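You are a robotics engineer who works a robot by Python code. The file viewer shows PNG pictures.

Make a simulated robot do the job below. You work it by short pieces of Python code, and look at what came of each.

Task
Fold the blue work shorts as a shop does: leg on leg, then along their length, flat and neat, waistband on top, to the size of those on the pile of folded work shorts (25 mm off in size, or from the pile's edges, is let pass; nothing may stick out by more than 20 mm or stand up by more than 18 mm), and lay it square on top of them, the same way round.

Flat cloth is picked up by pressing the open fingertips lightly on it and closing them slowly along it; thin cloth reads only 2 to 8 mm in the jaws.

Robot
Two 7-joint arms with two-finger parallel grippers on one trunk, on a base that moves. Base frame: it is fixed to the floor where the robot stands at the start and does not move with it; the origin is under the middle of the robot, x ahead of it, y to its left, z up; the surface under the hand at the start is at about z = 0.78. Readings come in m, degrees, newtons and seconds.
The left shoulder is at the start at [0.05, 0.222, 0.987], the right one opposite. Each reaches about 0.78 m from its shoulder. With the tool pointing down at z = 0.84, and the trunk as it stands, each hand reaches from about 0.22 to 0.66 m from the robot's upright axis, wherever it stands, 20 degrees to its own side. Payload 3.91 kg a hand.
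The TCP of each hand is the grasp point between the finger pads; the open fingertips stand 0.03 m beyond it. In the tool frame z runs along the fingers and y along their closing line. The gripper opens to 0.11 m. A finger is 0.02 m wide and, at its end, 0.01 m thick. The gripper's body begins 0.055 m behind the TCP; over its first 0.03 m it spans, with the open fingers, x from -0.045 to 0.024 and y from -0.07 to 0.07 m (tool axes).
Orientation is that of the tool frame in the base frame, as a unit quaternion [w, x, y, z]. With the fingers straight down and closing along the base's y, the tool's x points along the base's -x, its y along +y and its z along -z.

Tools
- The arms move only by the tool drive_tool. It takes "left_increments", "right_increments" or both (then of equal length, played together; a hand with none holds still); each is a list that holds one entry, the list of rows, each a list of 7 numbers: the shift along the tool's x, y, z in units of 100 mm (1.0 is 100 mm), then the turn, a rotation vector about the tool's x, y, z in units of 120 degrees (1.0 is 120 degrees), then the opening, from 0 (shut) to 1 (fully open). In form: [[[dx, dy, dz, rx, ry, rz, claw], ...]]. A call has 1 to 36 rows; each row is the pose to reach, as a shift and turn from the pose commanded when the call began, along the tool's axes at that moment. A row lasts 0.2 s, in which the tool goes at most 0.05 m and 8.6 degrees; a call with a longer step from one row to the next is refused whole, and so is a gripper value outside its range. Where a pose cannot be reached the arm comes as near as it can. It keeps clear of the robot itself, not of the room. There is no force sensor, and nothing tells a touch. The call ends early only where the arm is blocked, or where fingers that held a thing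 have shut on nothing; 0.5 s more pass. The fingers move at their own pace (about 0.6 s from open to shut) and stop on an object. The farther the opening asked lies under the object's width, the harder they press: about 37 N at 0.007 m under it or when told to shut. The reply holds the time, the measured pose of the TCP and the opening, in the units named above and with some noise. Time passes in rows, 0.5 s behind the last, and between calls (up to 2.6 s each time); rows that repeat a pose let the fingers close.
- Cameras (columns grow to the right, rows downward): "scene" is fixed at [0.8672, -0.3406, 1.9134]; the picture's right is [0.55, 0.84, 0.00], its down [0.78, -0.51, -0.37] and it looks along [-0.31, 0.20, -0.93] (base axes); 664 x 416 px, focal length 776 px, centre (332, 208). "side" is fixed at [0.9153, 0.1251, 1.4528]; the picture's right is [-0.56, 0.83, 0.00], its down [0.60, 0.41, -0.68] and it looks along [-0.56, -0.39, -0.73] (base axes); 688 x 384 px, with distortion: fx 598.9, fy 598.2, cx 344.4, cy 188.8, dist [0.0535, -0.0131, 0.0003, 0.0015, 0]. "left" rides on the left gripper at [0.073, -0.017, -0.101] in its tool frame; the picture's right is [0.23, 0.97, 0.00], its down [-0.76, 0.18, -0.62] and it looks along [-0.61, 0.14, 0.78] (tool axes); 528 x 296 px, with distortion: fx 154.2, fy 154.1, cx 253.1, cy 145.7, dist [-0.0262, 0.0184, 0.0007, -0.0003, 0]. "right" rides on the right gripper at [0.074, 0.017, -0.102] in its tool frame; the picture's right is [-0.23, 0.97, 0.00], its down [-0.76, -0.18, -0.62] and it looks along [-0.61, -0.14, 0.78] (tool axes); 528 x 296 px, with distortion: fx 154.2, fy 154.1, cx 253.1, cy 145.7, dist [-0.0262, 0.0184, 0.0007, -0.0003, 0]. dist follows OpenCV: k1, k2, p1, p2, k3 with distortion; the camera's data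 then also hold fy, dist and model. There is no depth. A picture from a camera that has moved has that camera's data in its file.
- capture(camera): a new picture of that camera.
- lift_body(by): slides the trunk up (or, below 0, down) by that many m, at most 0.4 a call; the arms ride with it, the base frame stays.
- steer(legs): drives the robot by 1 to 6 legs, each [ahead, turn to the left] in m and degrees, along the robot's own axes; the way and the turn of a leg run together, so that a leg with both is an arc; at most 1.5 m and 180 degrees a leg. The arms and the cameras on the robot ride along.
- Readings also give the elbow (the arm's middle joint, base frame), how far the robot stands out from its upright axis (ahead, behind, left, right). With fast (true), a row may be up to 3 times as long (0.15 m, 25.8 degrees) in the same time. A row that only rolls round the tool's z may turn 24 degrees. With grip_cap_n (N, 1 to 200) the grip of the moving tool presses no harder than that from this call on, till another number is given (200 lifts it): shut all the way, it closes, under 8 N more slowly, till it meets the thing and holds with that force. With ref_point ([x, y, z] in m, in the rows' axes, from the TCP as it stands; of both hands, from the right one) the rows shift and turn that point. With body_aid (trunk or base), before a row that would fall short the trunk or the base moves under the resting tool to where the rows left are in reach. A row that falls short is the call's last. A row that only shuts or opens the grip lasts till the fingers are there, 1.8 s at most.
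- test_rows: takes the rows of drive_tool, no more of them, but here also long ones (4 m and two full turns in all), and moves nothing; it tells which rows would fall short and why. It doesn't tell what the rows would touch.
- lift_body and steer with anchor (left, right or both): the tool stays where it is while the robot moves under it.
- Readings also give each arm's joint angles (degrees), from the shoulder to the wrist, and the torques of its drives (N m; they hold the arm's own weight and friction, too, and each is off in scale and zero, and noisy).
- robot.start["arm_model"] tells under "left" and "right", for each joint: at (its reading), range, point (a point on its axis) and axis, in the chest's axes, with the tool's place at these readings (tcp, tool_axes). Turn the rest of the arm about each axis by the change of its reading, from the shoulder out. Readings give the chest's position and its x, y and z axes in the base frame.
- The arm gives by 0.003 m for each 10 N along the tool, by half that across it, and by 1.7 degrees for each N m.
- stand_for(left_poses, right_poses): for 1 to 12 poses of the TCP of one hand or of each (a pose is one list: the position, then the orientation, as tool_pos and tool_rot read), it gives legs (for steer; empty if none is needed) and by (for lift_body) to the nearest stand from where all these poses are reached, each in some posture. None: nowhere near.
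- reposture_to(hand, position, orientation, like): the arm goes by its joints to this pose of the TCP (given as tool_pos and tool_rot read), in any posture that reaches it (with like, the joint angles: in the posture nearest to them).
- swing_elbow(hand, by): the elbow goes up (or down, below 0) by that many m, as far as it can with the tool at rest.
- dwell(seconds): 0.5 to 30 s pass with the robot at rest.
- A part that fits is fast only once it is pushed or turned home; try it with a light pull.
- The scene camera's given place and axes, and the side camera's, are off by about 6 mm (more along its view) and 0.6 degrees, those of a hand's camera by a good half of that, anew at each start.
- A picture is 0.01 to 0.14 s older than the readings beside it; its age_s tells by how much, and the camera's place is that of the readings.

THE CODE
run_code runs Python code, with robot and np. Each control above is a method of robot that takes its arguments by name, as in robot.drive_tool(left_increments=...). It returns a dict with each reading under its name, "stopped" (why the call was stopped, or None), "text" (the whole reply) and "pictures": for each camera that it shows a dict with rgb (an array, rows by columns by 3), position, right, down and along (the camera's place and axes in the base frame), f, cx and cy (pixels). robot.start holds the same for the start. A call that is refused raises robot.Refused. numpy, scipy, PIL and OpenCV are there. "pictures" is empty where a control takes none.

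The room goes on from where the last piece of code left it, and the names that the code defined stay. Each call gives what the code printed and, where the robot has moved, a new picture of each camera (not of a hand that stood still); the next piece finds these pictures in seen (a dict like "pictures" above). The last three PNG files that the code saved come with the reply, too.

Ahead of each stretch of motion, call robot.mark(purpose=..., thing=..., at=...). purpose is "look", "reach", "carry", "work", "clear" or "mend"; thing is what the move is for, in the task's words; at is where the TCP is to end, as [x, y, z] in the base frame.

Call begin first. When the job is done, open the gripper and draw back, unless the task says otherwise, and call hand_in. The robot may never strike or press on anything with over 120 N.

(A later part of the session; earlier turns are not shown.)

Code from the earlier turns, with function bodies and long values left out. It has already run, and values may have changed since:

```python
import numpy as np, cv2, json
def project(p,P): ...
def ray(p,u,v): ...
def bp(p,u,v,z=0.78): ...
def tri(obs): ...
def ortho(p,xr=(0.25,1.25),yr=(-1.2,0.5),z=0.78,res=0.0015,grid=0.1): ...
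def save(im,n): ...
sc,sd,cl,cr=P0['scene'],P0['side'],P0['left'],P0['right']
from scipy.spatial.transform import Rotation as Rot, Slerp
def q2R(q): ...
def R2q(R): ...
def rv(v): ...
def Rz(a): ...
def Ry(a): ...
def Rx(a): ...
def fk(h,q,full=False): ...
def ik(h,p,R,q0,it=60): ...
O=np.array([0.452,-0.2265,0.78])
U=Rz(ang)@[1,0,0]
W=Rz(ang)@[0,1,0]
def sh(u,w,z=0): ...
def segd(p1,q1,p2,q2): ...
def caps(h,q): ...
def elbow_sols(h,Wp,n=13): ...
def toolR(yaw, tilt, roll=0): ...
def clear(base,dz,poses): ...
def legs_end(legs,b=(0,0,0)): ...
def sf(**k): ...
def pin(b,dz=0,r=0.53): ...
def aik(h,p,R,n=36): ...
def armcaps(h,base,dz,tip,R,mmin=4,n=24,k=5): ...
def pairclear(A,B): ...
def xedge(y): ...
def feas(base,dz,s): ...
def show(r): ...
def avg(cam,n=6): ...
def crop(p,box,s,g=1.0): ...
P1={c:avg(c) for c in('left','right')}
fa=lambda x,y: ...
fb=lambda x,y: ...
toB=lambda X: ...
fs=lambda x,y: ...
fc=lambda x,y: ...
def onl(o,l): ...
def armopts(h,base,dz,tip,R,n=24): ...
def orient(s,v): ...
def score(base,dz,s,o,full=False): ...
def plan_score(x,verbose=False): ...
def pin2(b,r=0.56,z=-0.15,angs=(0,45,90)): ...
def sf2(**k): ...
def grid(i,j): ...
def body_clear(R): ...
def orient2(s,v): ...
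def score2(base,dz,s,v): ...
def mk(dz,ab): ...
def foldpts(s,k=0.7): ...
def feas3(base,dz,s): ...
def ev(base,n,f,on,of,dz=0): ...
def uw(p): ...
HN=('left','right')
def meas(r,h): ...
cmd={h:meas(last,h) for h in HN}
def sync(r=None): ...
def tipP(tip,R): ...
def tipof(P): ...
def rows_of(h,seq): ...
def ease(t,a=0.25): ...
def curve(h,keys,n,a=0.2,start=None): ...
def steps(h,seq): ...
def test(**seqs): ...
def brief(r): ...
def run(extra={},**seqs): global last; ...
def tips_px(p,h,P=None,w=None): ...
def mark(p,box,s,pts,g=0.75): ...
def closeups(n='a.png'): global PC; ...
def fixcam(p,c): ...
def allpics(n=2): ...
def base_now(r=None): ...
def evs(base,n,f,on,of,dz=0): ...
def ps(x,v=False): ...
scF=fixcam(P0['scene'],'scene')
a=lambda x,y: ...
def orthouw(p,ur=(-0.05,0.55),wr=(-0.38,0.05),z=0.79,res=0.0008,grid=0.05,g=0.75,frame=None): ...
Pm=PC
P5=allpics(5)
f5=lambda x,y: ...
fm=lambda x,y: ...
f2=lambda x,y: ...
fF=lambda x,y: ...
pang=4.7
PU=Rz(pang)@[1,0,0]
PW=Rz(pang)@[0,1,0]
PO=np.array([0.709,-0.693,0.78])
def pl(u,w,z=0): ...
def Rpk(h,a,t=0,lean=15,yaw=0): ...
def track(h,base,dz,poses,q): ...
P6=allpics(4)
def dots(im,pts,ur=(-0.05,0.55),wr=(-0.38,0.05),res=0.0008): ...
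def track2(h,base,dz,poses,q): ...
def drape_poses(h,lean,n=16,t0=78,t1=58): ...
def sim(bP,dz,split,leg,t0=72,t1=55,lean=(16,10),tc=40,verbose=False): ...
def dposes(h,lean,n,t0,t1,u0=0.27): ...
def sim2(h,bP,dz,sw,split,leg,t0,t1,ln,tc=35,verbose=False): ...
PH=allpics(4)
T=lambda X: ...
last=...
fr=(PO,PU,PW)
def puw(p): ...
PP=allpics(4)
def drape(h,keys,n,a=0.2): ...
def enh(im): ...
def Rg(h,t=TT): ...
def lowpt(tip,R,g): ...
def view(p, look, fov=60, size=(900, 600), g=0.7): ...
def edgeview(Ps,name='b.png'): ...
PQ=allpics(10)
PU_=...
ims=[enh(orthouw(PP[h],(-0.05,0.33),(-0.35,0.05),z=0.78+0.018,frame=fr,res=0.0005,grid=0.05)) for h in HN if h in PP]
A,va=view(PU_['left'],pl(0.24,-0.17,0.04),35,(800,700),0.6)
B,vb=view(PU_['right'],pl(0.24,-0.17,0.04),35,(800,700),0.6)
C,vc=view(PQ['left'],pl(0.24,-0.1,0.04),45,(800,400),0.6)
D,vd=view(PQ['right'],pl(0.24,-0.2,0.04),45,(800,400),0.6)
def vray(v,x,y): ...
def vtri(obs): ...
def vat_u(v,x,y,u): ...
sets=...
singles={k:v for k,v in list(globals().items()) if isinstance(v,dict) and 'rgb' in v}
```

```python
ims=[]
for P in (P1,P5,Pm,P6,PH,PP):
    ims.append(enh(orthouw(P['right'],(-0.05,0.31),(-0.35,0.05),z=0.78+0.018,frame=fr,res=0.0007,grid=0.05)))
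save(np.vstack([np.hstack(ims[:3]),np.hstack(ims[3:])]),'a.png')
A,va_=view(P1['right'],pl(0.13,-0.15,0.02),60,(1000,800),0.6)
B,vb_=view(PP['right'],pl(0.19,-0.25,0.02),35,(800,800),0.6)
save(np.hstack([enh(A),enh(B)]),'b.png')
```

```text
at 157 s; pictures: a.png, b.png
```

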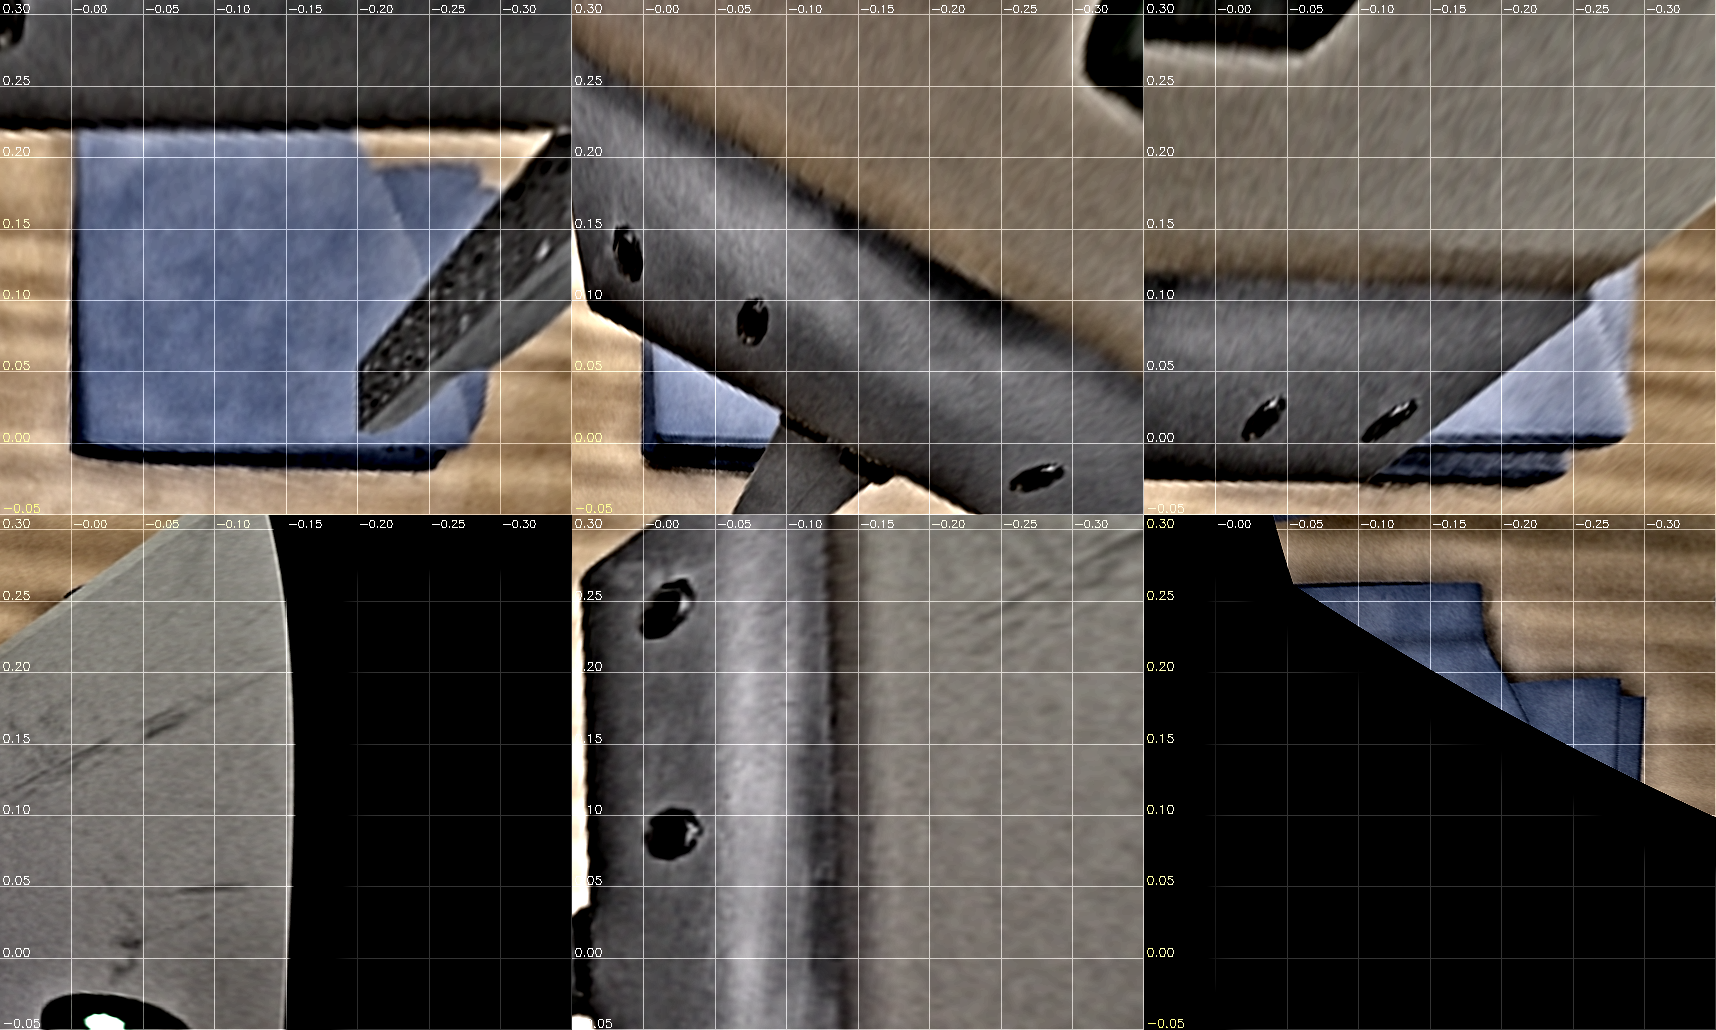

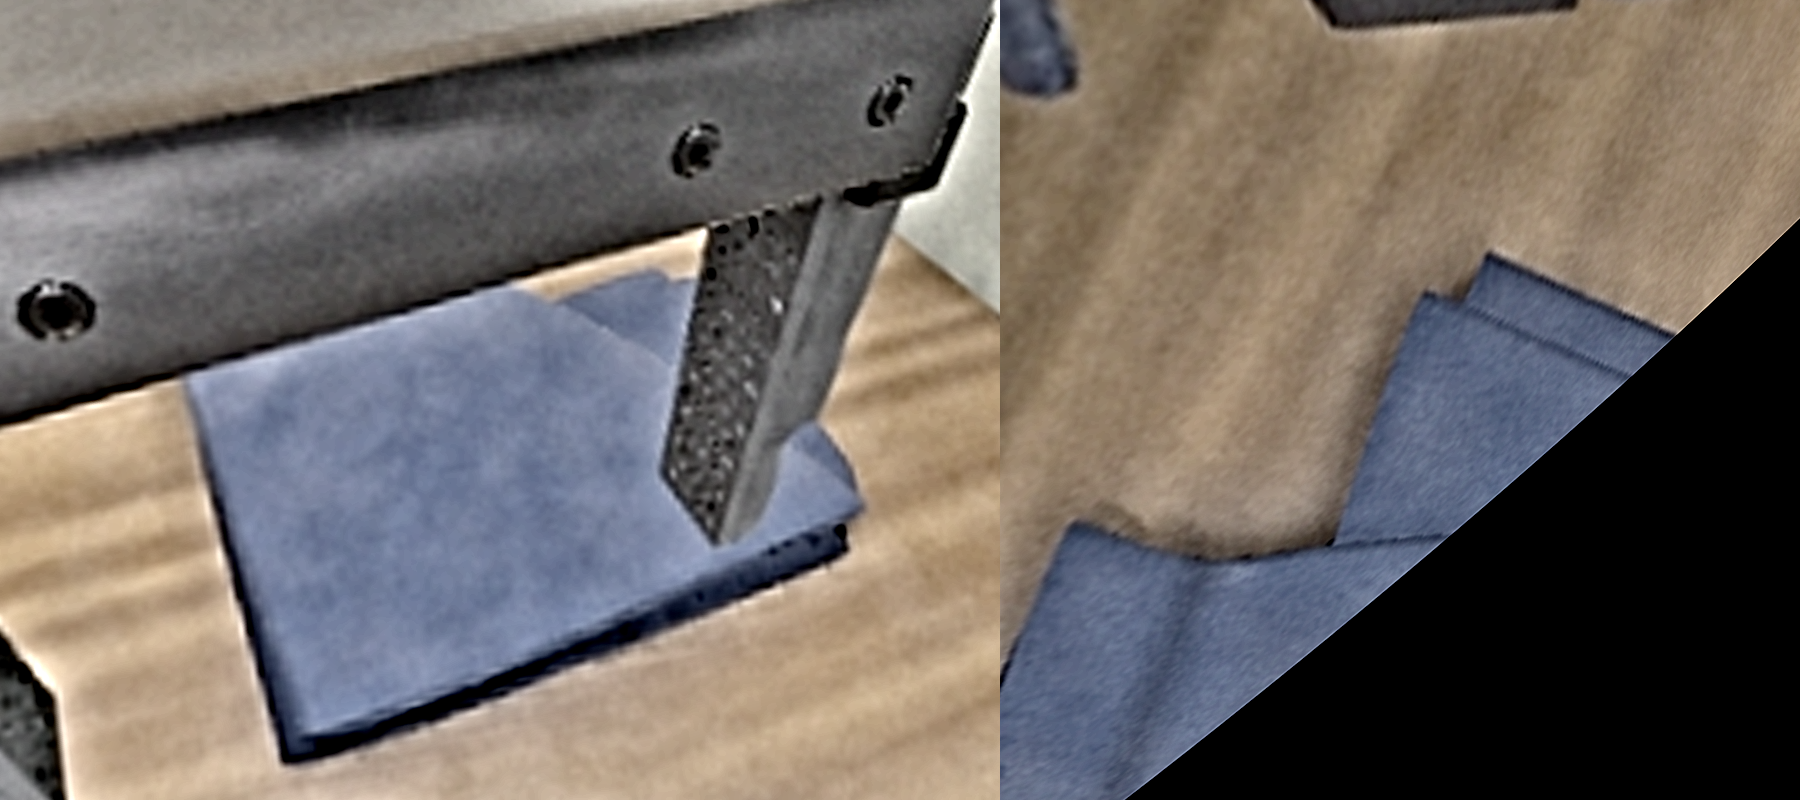

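```python
ims=[]
for p in (sc,scF,P5['scene']):
    ims.append(orthouw(p,(-0.06,0.58),(-0.38,0.36),z=0.785,res=0.0012,grid=0.05))
save(np.hstack(ims),'a.png'); print(O,U,W)
```

```text
[ 0.452  -0.2265  0.78  ] [0.99428217 0.10678469 0.        ] [-0.10678469  0.99428217  0.        ]
at 157 s; pictures: a.png
```

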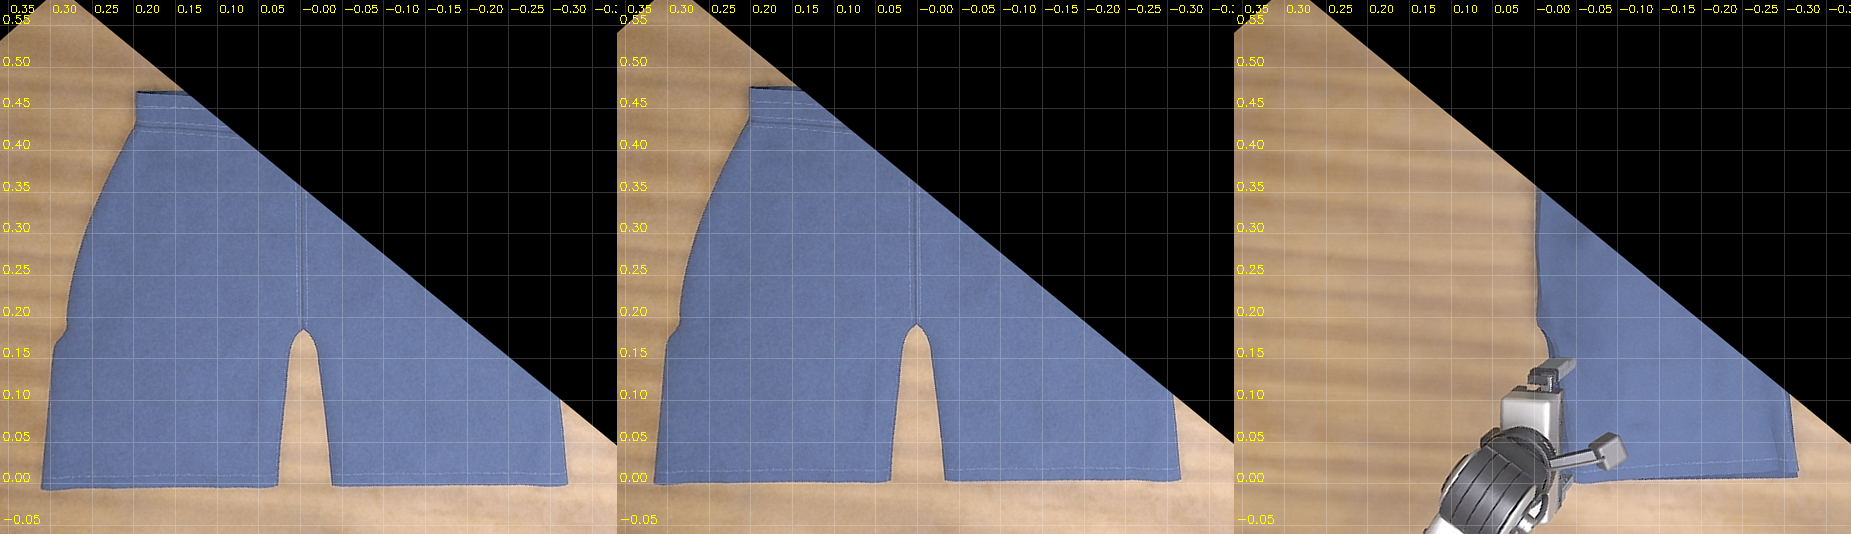

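```python
def tiplow(R,pt,g=0.0):
    y=R[:,1]*(-np.sign(R[2,1])); return np.asarray(pt)-y*(0.010+g*0.055)
RL=Rpk('left',pang-28,42,0); RR=Rpk('right',pang+28,46,0)
for h,R in(('left',RL),('right',RR)):
    print(h,'z axis',R[:,2].round(2),'x',R[:,0].round(2),'y',R[:,1].round(2),'turn',np.degrees(Rot.from_matrix(cmd[h][1].T@R).magnitude()).round(1))
tl=tiplow(RL,pl(0.236,-0.003,0.031)); tr=tiplow(RR,pl(0.232,-0.125,0.033))
up=np.array([0,0,1.])
seq={'left':curve('left',[(0.65,tl+up*0.05,RL,0.0),(1,tl,RL,0.0)],16),
     'right':curve('right',[(0.65,tr+up*0.05,RR,0.0),(1,tr,RR,0.0)],16)}
t=test(**seq)
for h in HN:
    o,q=track2(h,base_now(),0.18,[(tipof(s[:2]),s[1]) for s in seq[h][3::4]]+([(tiplow(RR,pl(0.236,-0.205,0.03)),RR)] if h=='right' else []),last[h+'_joint angles'])
    for x in o: print(h,x)
cams={'left':np.array([0.073,-0.017,-0.101]),'right':np.array([0.074,0.017,-0.102])}
print([np.linalg.norm((a[0]+a[1]@cams['left'])-(b[0]+b[1]@cams['right'])).round(3) for a,b in zip(seq['left'],seq['right'])])
```

```text
left z axis [ 0.61 -0.26 -0.74] x [-0.4  -0.92 -0.  ] y [-0.68  0.29 -0.67] turn 36.4
right z axis [ 0.61  0.39 -0.69] x [-0.54  0.84 -0.  ] y [0.58 0.38 0.72] turn 23.9
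{'left': (np.float64(0.02), np.float64(4.4)), 'right': (np.float64(0.023), np.float64(2.9))}
right hand would fall short: row 12, 13, 14, 15, 16 (row 12: the arm is stretched; short by 0.004 m and 0.0 degrees; the last pose is in reach with the trunk moved by -0.05 m; with body_aid the robot looks for a place from which the rows are in reach)
left ([86, 9, -93, 50, -91, 46, -51], [0.6, -0.41, 1.14], 32, np.float64(0.0))
left ([82, 2, -99, 37, -99, 39, -61], [0.6, -0.44, 1.12], 25, np.float64(0.0))
left ([77, -3, -104, 29, -105, 33, -62], [0.59, -0.46, 1.09], 20, np.float64(0.0))
left ([73, -7, -101, 19, -101, 30, -70], [0.58, -0.49, 1.08], 16, np.float64(0.0))
right ([66, 17, -39, 45, -120, 64, -102], [0.52, -0.95, 1.07], 40, np.float64(0.0))
right ([67, 8, -40, 30, -118, 51, -120], [0.53, -0.9, 1.06], 28, np.float64(0.0))
right ([70, 0, -35, 8, -110, 42, -144], [0.55, -0.86, 1.08], 6, np.float64(0.001))
right ([70, -2, -38, 4, -103, 38, -150], [0.54, -0.85, 1.08], 2, np.float64(0.009))
right ([69, 5, -47, 4, -88, 42, -157], [0.54, -0.89, 1.07], 2, np.float64(0.032))
[np.float64(0.157), np.float64(0.148), np.float64(0.135), np.float64(0.119), np.float64(0.104), np.float64(0.091), np.float64(0.08), np.float64(0.071), np.float64(0.064), np.float64(0.061), np.float64(0.061), np.float64(0.061), np.float64(0.061), np.float64(0.061), np.float64(0.061), np.float64(0.061)]
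at 157 s; pictures: scene, side
```

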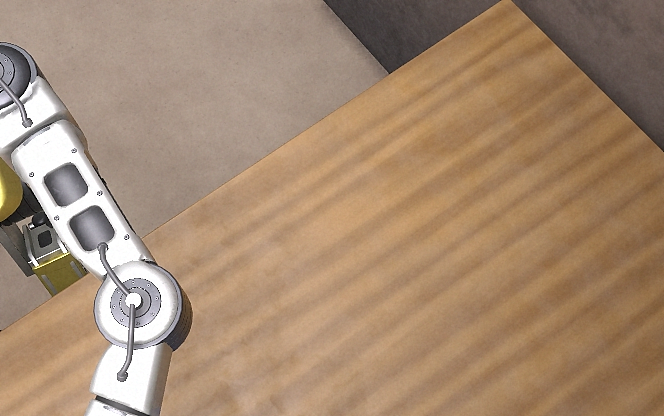

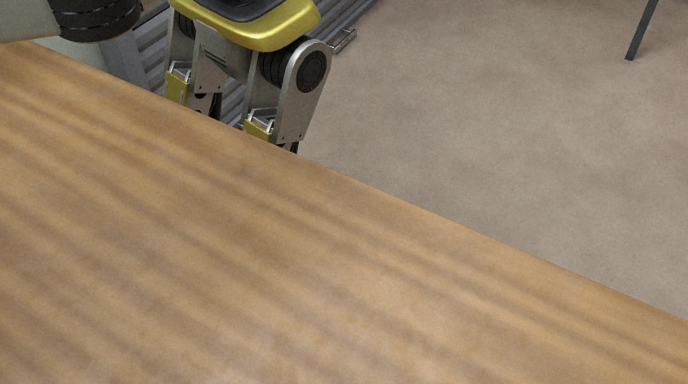

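```python
def Rtop(h,az,t,roll=90):
    return Rpk(h,pang+az,t,0)@Rz(roll if h=='right' else -roll)
def lowc(R,g=0.0):
    w=0.010+g*0.055
    P=np.array([[x,y,0] for x in(-0.01,0.01) for y in(-w,w)])@R.T
    m=P[:,2]<P[:,2].min()+0.001
    return P[m].mean(0)
def tipat(R,pt,g=0.0): return np.asarray(pt)-lowc(R,g)
from scipy.spatial.transform import Rotation as Rot
for az in(5,12,20):
  for tt in(50,54):
    R=Rtop('right',az,tt)
    a=tipat(R,pl(0.238,-0.13,0.031)); b=tipat(R,pl(0.240,-0.205,0.03))
    s=curve('right',[(0.6,a+up*0.05,R,0),(0.8,a,R,0),(1,b,R,0)],20,a=0)
    o,q=track2('right',base_now(),0.18,[(tipof(x[:2]),x[1]) for x in s],last['right_joint angles'])
    print(az,tt,R[:,0].round(2),o[15],o[-1])
for az in(-20,-28):
  for tt,ro in((42,0),(48,90),(45,45)):
    R=Rtop('left',az,tt,ro)
    a=tipat(R,pl(0.236,-0.003,0.03))
    s=curve('left',[(0.7,a+up*0.05,R,0),(1,a,R,0)],20,a=0)
    o,q=track2('left',base_now(),0.18,[(tipof(x[:2]),x[1]) for x in s],last['left_joint angles'])
    print('L',az,tt,ro,R[:,0].round(2),o[-1])
```

```text
5 50 [0.63 0.11 0.77] ([56, 0, -30, 31, -153, 33, -2], [0.52, -0.86, 1.01], 11, np.float64(0.0)) ([63, 3, -24, 14, -134, 28, -28], [0.53, -0.88, 1.05], 12, np.float64(0.0))
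5 54 [0.58 0.1  0.81] ([52, 1, -28, 35, -156, 30, -2], [0.5, -0.87, 1.0], 8, np.float64(0.0)) ([57, 6, -25, 23, -135, 26, -25], [0.52, -0.89, 1.02], 21, np.float64(0.0))
12 50 [0.62 0.18 0.77] ([58, 1, -29, 26, -138, 33, -21], [0.52, -0.87, 1.02], 24, np.float64(0.0)) ([66, 3, -21, 8, -122, 30, -48], [0.54, -0.88, 1.06], 6, np.float64(0.005))
12 54 [0.56 0.17 0.81] ([54, 2, -28, 31, -138, 30, -22], [0.51, -0.87, 1.01], 25, np.float64(0.0)) ([64, 4, -19, 8, -116, 27, -56], [0.53, -0.89, 1.06], 6, np.float64(0.002))
20 50 [0.58 0.27 0.77] ([66, -2, -23, 8, -119, 32, -52], [0.54, -0.86, 1.06], 6, np.float64(0.001)) ([69, 3, -43, 4, -88, 34, -66], [0.54, -0.88, 1.07], 2, np.float64(0.018))
20 54 [0.53 0.25 0.81] ([59, 1, -24, 20, -120, 32, -48], [0.52, -0.87, 1.03], 18, np.float64(0.0)) ([68, 4, -25, 4, -96, 33, -74], [0.54, -0.88, 1.07], 2, np.float64(0.013))
L -20 42 0 [-0.26 -0.96 -0.  ] ([72, -12, -105, 14, -106, 32, -57], [0.57, -0.51, 1.07], 11, np.float64(0.0))
L -20 48 90 [ 0.65 -0.18  0.74] ([71, -4, -100, 30, -133, 31, 55], [0.58, -0.47, 1.07], 19, np.float64(0.0))
L -20 45 45 [ 0.3  -0.81  0.5 ] ([73, -8, -106, 22, -116, 30, -1], [0.58, -0.49, 1.08], 15, np.float64(0.0))
L -28 42 0 [-0.4  -0.92 -0.  ] ([72, -7, -101, 18, -101, 30, -71], [0.58, -0.49, 1.07], 16, np.float64(0.0))
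L -28 48 90 [ 0.61 -0.26  0.74] ([71, -1, -100, 32, -123, 26, 40], [0.58, -0.45, 1.07], 22, np.float64(0.0))
L -28 45 45 [ 0.18 -0.85  0.5 ] ([73, -4, -103, 25, -108, 27, -17], [0.58, -0.47, 1.08], 19, np.float64(0.0))
at 157 s; pictures: none, as the robot has not moved
```

```python
RL=Rtop('left',-30,42,0); RR=Rtop('right',8,54)
print(body_clear(RL)-lowc(RL)[2],body_clear(RR)-lowc(RR)[2])
tl=tipat(RL,pl(0.236,-0.003,0.031)); tr=tipat(RR,pl(0.237,-0.128,0.033))
seq={'left':curve('left',[(0.72,tl+up*0.045,RL,0.0),(1,tl,RL,0.0)],21),
     'right':curve('right',[(0.75,tr+up*0.04-PW*0.005,RR,0.0),(1,tr,RR,0.0)],21)}
t=test(**seq)
print([np.linalg.norm((a[0]+a[1]@cams['left'])-(b[0]+b[1]@cams['right'])).round(3) for a,b in zip(seq['left'],seq['right'])])
def boxpts(p,R):
    return p+np.array([[x,y,z] for x in np.linspace(-0.045,0.024,4) for y in np.linspace(-0.07,0.07,8) for z in(-0.055,-0.085,-0.115)])@R.T
print([np.linalg.norm(boxpts(*b[:2])-(a[0]+a[1]@cams['left']),axis=1).min().round(3) for a,b in zip(seq['left'],seq['right'])])
for h in HN:
    o,q=track2(h,base_now(),0.18,[(tipof(s[:2]),s[1]) for s in seq[h]],last[h+'_joint angles'])
    for x in o[2::3]: print(h,x)
```

```text
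0.02301947378404701 0.021646151641737055
{'left': (np.float64(0.014), np.float64(3.1)), 'right': (np.float64(0.015), np.float64(6.6))}
every row is in reach
[np.float64(0.159), np.float64(0.156), np.float64(0.151), np.float64(0.146), np.float64(0.14), np.float64(0.136), np.float64(0.133), np.float64(0.131), np.float64(0.129), np.float64(0.129), np.float64(0.13), np.float64(0.131), np.float64(0.133), np.float64(0.135), np.float64(0.135), np.float64(0.134), np.float64(0.133), np.float64(0.132), np.float64(0.132), np.float64(0.131), np.float64(0.131)]
[np.float64(0.205), np.float64(0.203), np.float64(0.199), np.float64(0.192), np.float64(0.182), np.float64(0.168), np.float64(0.154), np.float64(0.137), np.float64(0.121), np.float64(0.105), np.float64(0.089), np.float64(0.075), np.float64(0.062), np.float64(0.051), np.float64(0.045), np.float64(0.044), np.float64(0.042), np.float64(0.041), np.float64(0.041), np.float64(0.041), np.float64(0.041)]
left ([87, 11, -91, 56, -88, 47, -45], [0.61, -0.4, 1.15], 34, np.float64(0.0))
left ([85, 8, -93, 48, -91, 45, -54], [0.6, -0.41, 1.14], 31, np.float64(0.0))
left ([83, 5, -95, 41, -94, 42, -61], [0.6, -0.43, 1.13], 28, np.float64(0.0))
left ([81, 2, -99, 36, -98, 38, -65], [0.6, -0.44, 1.12], 25, np.float64(0.0))
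left ([78, -1, -103, 32, -103, 33, -64], [0.59, -0.46, 1.1], 22, np.float64(0.0))
left ([74, -4, -102, 24, -101, 31, -70], [0.58, -0.47, 1.08], 19, np.float64(0.0))
left ([72, -7, -100, 19, -99, 30, -75], [0.58, -0.49, 1.07], 16, np.float64(0.0))
right ([65, 22, -36, 50, -119, 68, -89], [0.51, -0.97, 1.07], 45, np.float64(0.0))
right ([62, 18, -35, 49, -123, 60, -71], [0.51, -0.95, 1.05], 41, np.float64(0.0))
right ([59, 13, -33, 48, -130, 51, -50], [0.51, -0.93, 1.03], 34, np.float64(0.0))
right ([55, 9, -31, 46, -140, 44, -27], [0.51, -0.9, 1.01], 24, np.float64(0.0))
right ([52, 4, -27, 44, -152, 38, -5], [0.5, -0.88, 1.0], 12, np.float64(0.0))
right ([52, 3, -28, 38, -151, 33, -8], [0.5, -0.87, 1.0], 13, np.float64(0.0))
right ([52, 2, -28, 35, -150, 30, -9], [0.5, -0.87, 1.0], 14, np.float64(0.0))
at 157 s; pictures: scene, side
```

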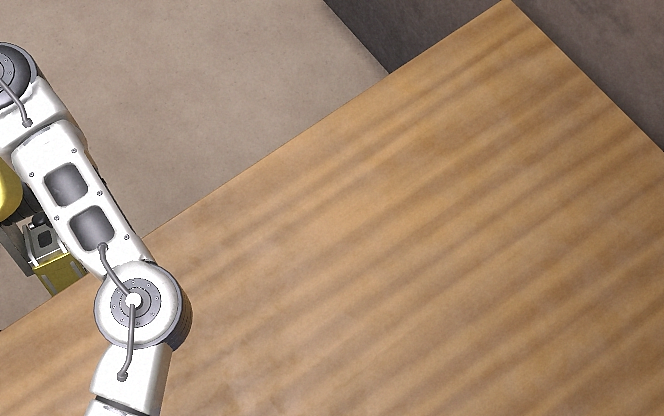

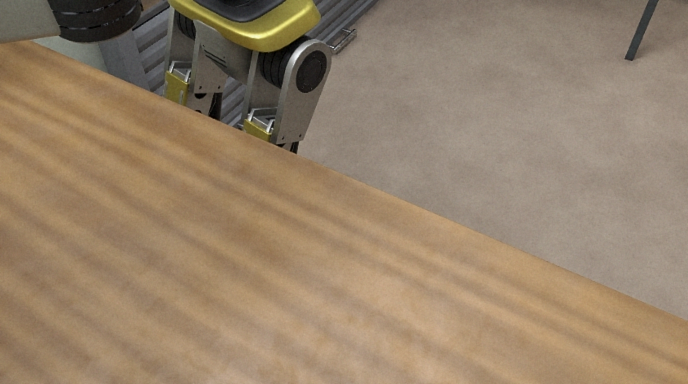

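```python
RL=Rtop('left',-39,42,0)
tl=tipat(RL,pl(0.236,-0.003,0.031))
seq={'left':curve('left',[(0.72,tl+up*0.045,RL,0.0),(1,tl,RL,0.0)],19),
     'right':curve('right',[(0.75,tr+up*0.04-PW*0.005,RR,0.0),(1,tr,RR,0.0)],19)}
t=test(**seq)
dmin=min(np.linalg.norm(boxpts(*b[:2])-(a[0]+a[1]@cams['left']),axis=1).min() for a,b in zip(seq['left'],seq['right'])); print(dmin)
o,q=track2('left',base_now(),0.18,[(tipof(s[:2]),s[1]) for s in seq['left']],last['left_joint angles']); print(o[-1])
if 'every row' in t['text'] and dmin>0.052:
    robot.mark(purpose='work',thing='waistband of the blue work shorts',at=list(map(float,seq['right'][-1][0])))
    run(**seq)
    PV=allpics(8)
    save(np.vstack([crop(PV['left'],(0,0,528,296),2.4,0.7),crop(PV['right'],(0,0,528,296),2.4,0.7)]),'a.png')
```

```text
{'left': (np.float64(0.016), np.float64(3.7)), 'right': (np.float64(0.016), np.float64(7.3))}
every row is in reach
0.055435256209508954
([71, -10, -88, 8, -86, 31, -108], [0.57, -0.5, 1.07], 6, np.float64(0.0))
t 161.2 stopped: None base [0.2349, -0.6215, -6.0] chest [0.2341, -0.6176, 1.1675]
  left tip [ 0.9503 -0.6806  0.8186] err mm [-0.3  0.3  0.8] deg 0.3 w 0.0 q [70.8, -8.0, -88.7, 11.5, -87.5, 30.7, -104.6] tq [14.48, -1.91, 3.4, -0.1, 0.0, -0.78, 0.03] elbow [0.575, -0.492, 1.072]
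  right tip [ 0.9625 -0.7997  0.8215] err mm [1.1 0.1 0.4] deg 0.3 w 0.0 q [52.5, 1.7, -27.5, 34.3, -148.7, 30.0, -10.7] tq [13.66, -0.81, 1.46, 4.69, 0.08, -0.5, -0.03] elbow [0.5059, -0.87, 1.0]
   left joints allow a turn about the tool's z of : [70.0, -280.0]
   right joints allow a turn about the tool's z of : [190.0, -290.0]
at 168 s; pictures: scene, right, left, side, a.png
```

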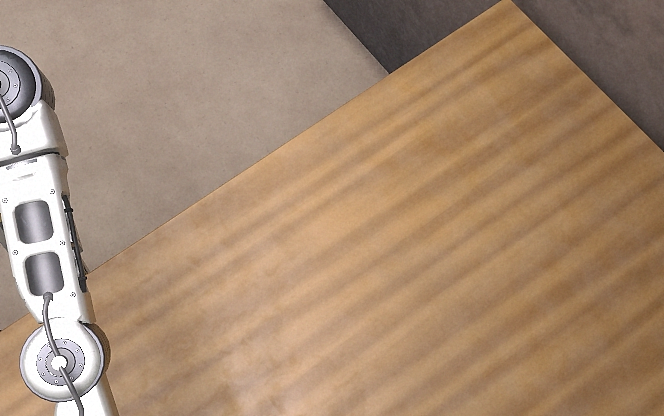

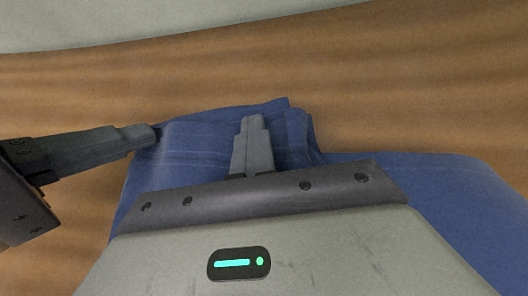

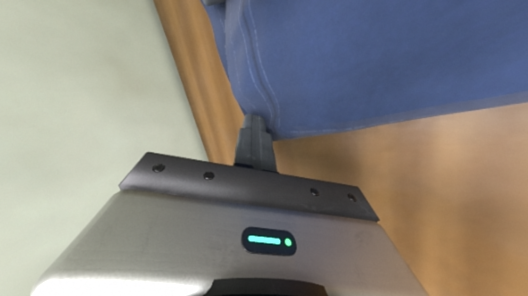

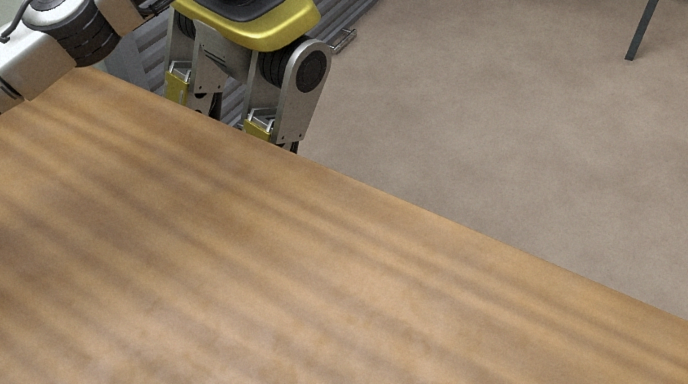

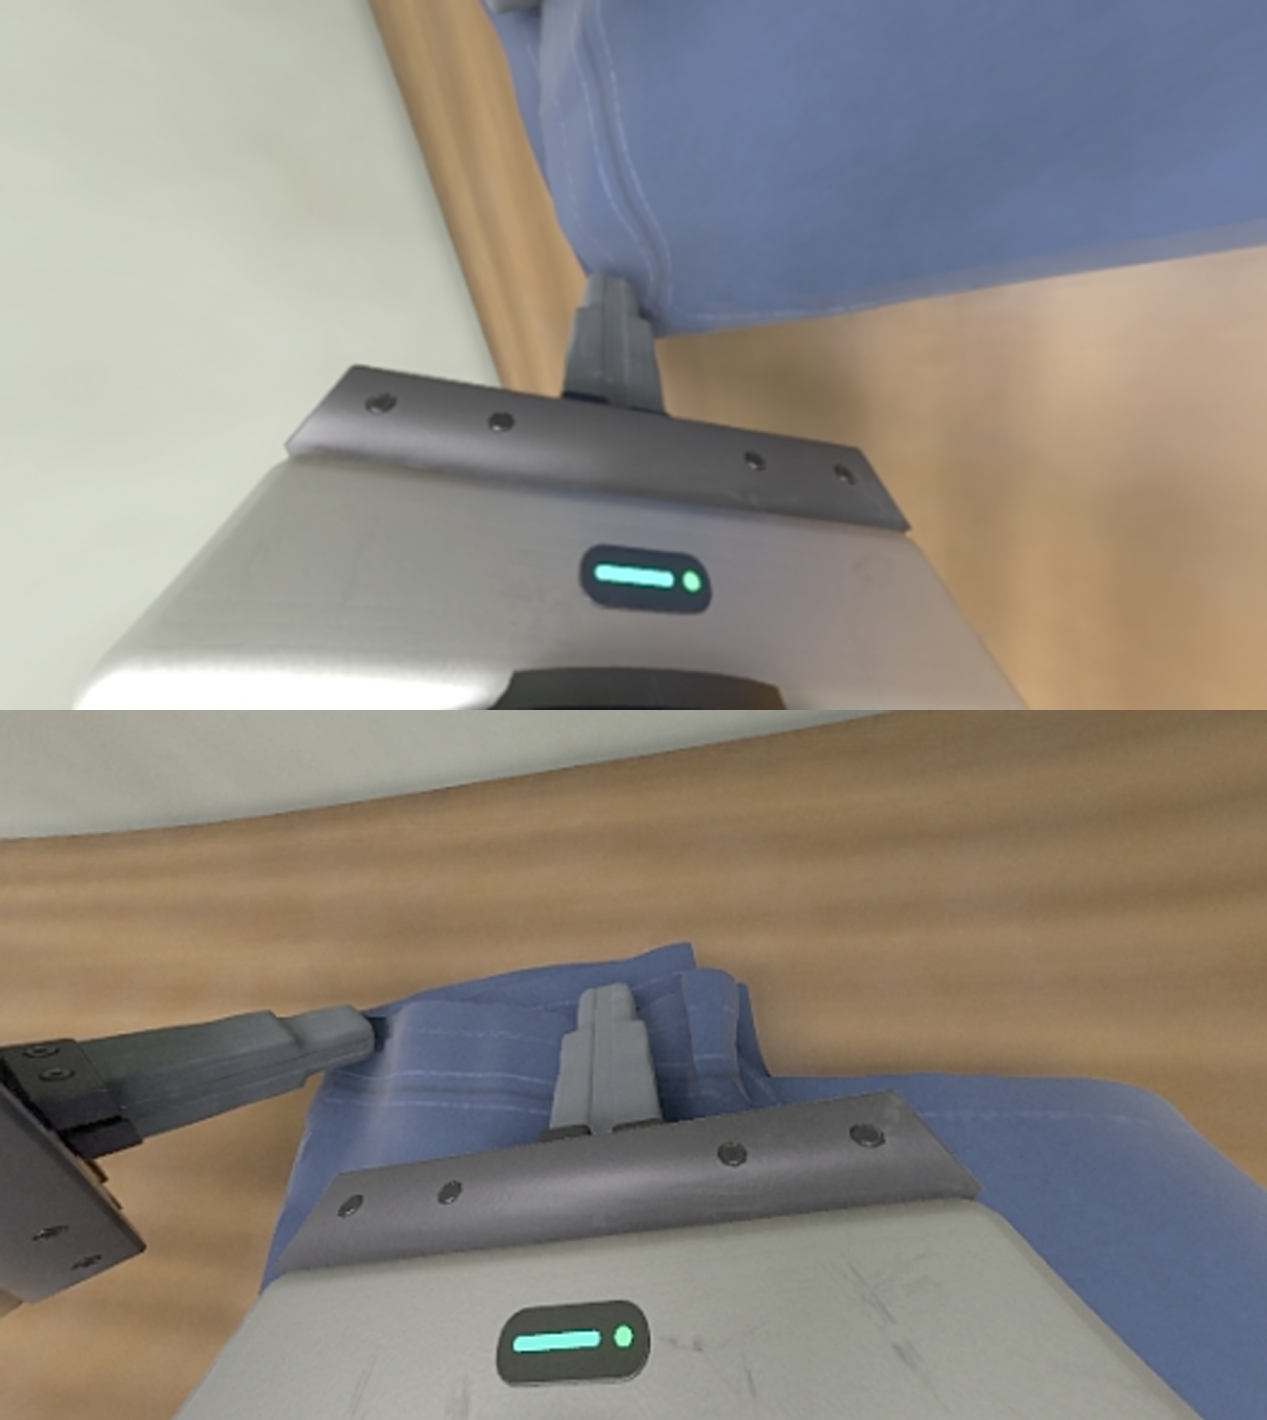

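```python
def waistview(Ps,name='b.png',z=0.036):
    ims=[enh(orthouw(p,(0.17,0.31),(-0.23,0.04),z=0.78+z,frame=fr,res=0.0002,grid=0.02,g=0.6)) for p in Ps]
    save(np.vstack(ims),name)
waistview([PV['right'],PV['left']])
print(puw(PV['right']['position']),puw(PV['left']['position']))
```

```text
[ 0.1837 -0.1535  0.1786] [ 0.1379 -0.0172  0.1468]
at 168 s; pictures: b.png
```

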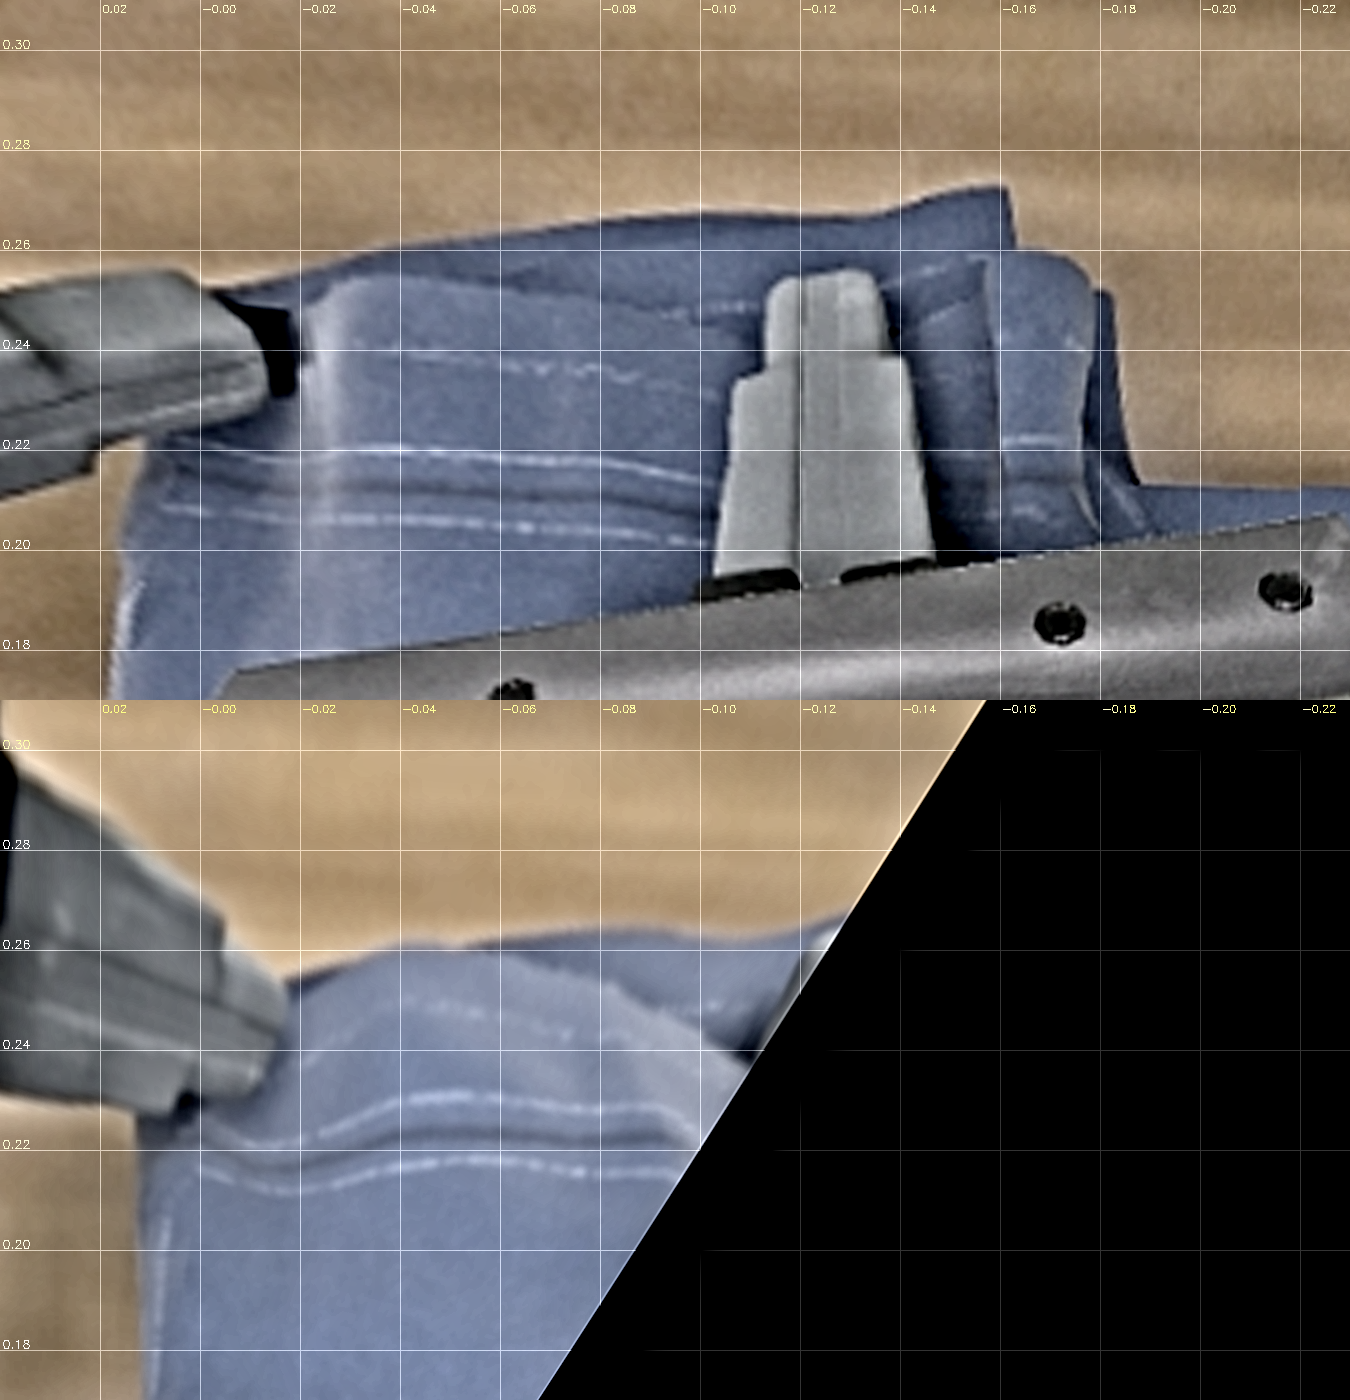

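```python
tl2=tipat(RL,pl(0.2355,-0.002,0.026))
sl=curve('left',[(1,tl2,RL,0.0)],3); sl=sl+[sl[-1]]*14
T=lambda u,w,z: tipat(RR,pl(u,w,z))
sr=curve('right',[(0.14,T(0.2365,-0.130,0.0312),RR,0),(0.28,T(0.236,-0.142,0.0303),RR,0),(0.45,T(0.236,-0.160,0.0298),RR,0),(0.62,T(0.236,-0.180,0.026),RR,0),(0.8,T(0.236,-0.205,0.0255),RR,0),(1,T(0.226,-0.222,0.06),RR,0)],17,a=0.12)
seq={'left':sl,'right':sr}
t=test(**seq)
if 'every row' in t['text']:
    robot.mark(purpose='work',thing='waistband of the blue work shorts',at=list(map(float,seq['right'][-1][0])))
    run(**seq)
    PW_=allpics(8)
    waistview([PV['right'],PW_['right']])
    save(np.vstack([crop(PW_['left'],(0,0,528,296),2.4,0.7),crop(PW_['right'],(0,0,528,296),2.4,0.7)]),'a.png')
```

```text
{'left': (np.float64(0.002), np.float64(0.0)), 'right': (np.float64(0.014), np.float64(0.0))}
every row is in reach
t 171.8 stopped: None base [0.2349, -0.6215, -6.0] chest [0.2343, -0.6176, 1.1673]
  left tip [ 0.9496 -0.6791  0.8137] err mm [-0.4  0.9  0.9] deg 0.3 w 0.0 q [70.3, -10.0, -86.6, 7.2, -85.9, 30.6, -109.1] tq [15.11, -2.15, 3.06, 0.43, -0.03, -0.79, 0.07] elbow [0.572, -0.502, 1.071]
  right tip [ 0.9586 -0.8943  0.8484] err mm [0.4 0.2 0.3] deg 0.2 w 0.0 q [52.8, 12.2, -25.8, 39.6, -135.2, 35.9, -21.5] tq [14.24, 1.13, 2.01, 4.61, 0.26, -0.63, -0.04] elbow [0.497, -0.924, 1.005]
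   left joints allow a turn about the tool's z of : [70.0, -280.0]
   right joints allow a turn about the tool's z of : [210.0, -160.0]
at 172 s; pictures: scene, right, left, side, b.png, a.png
```

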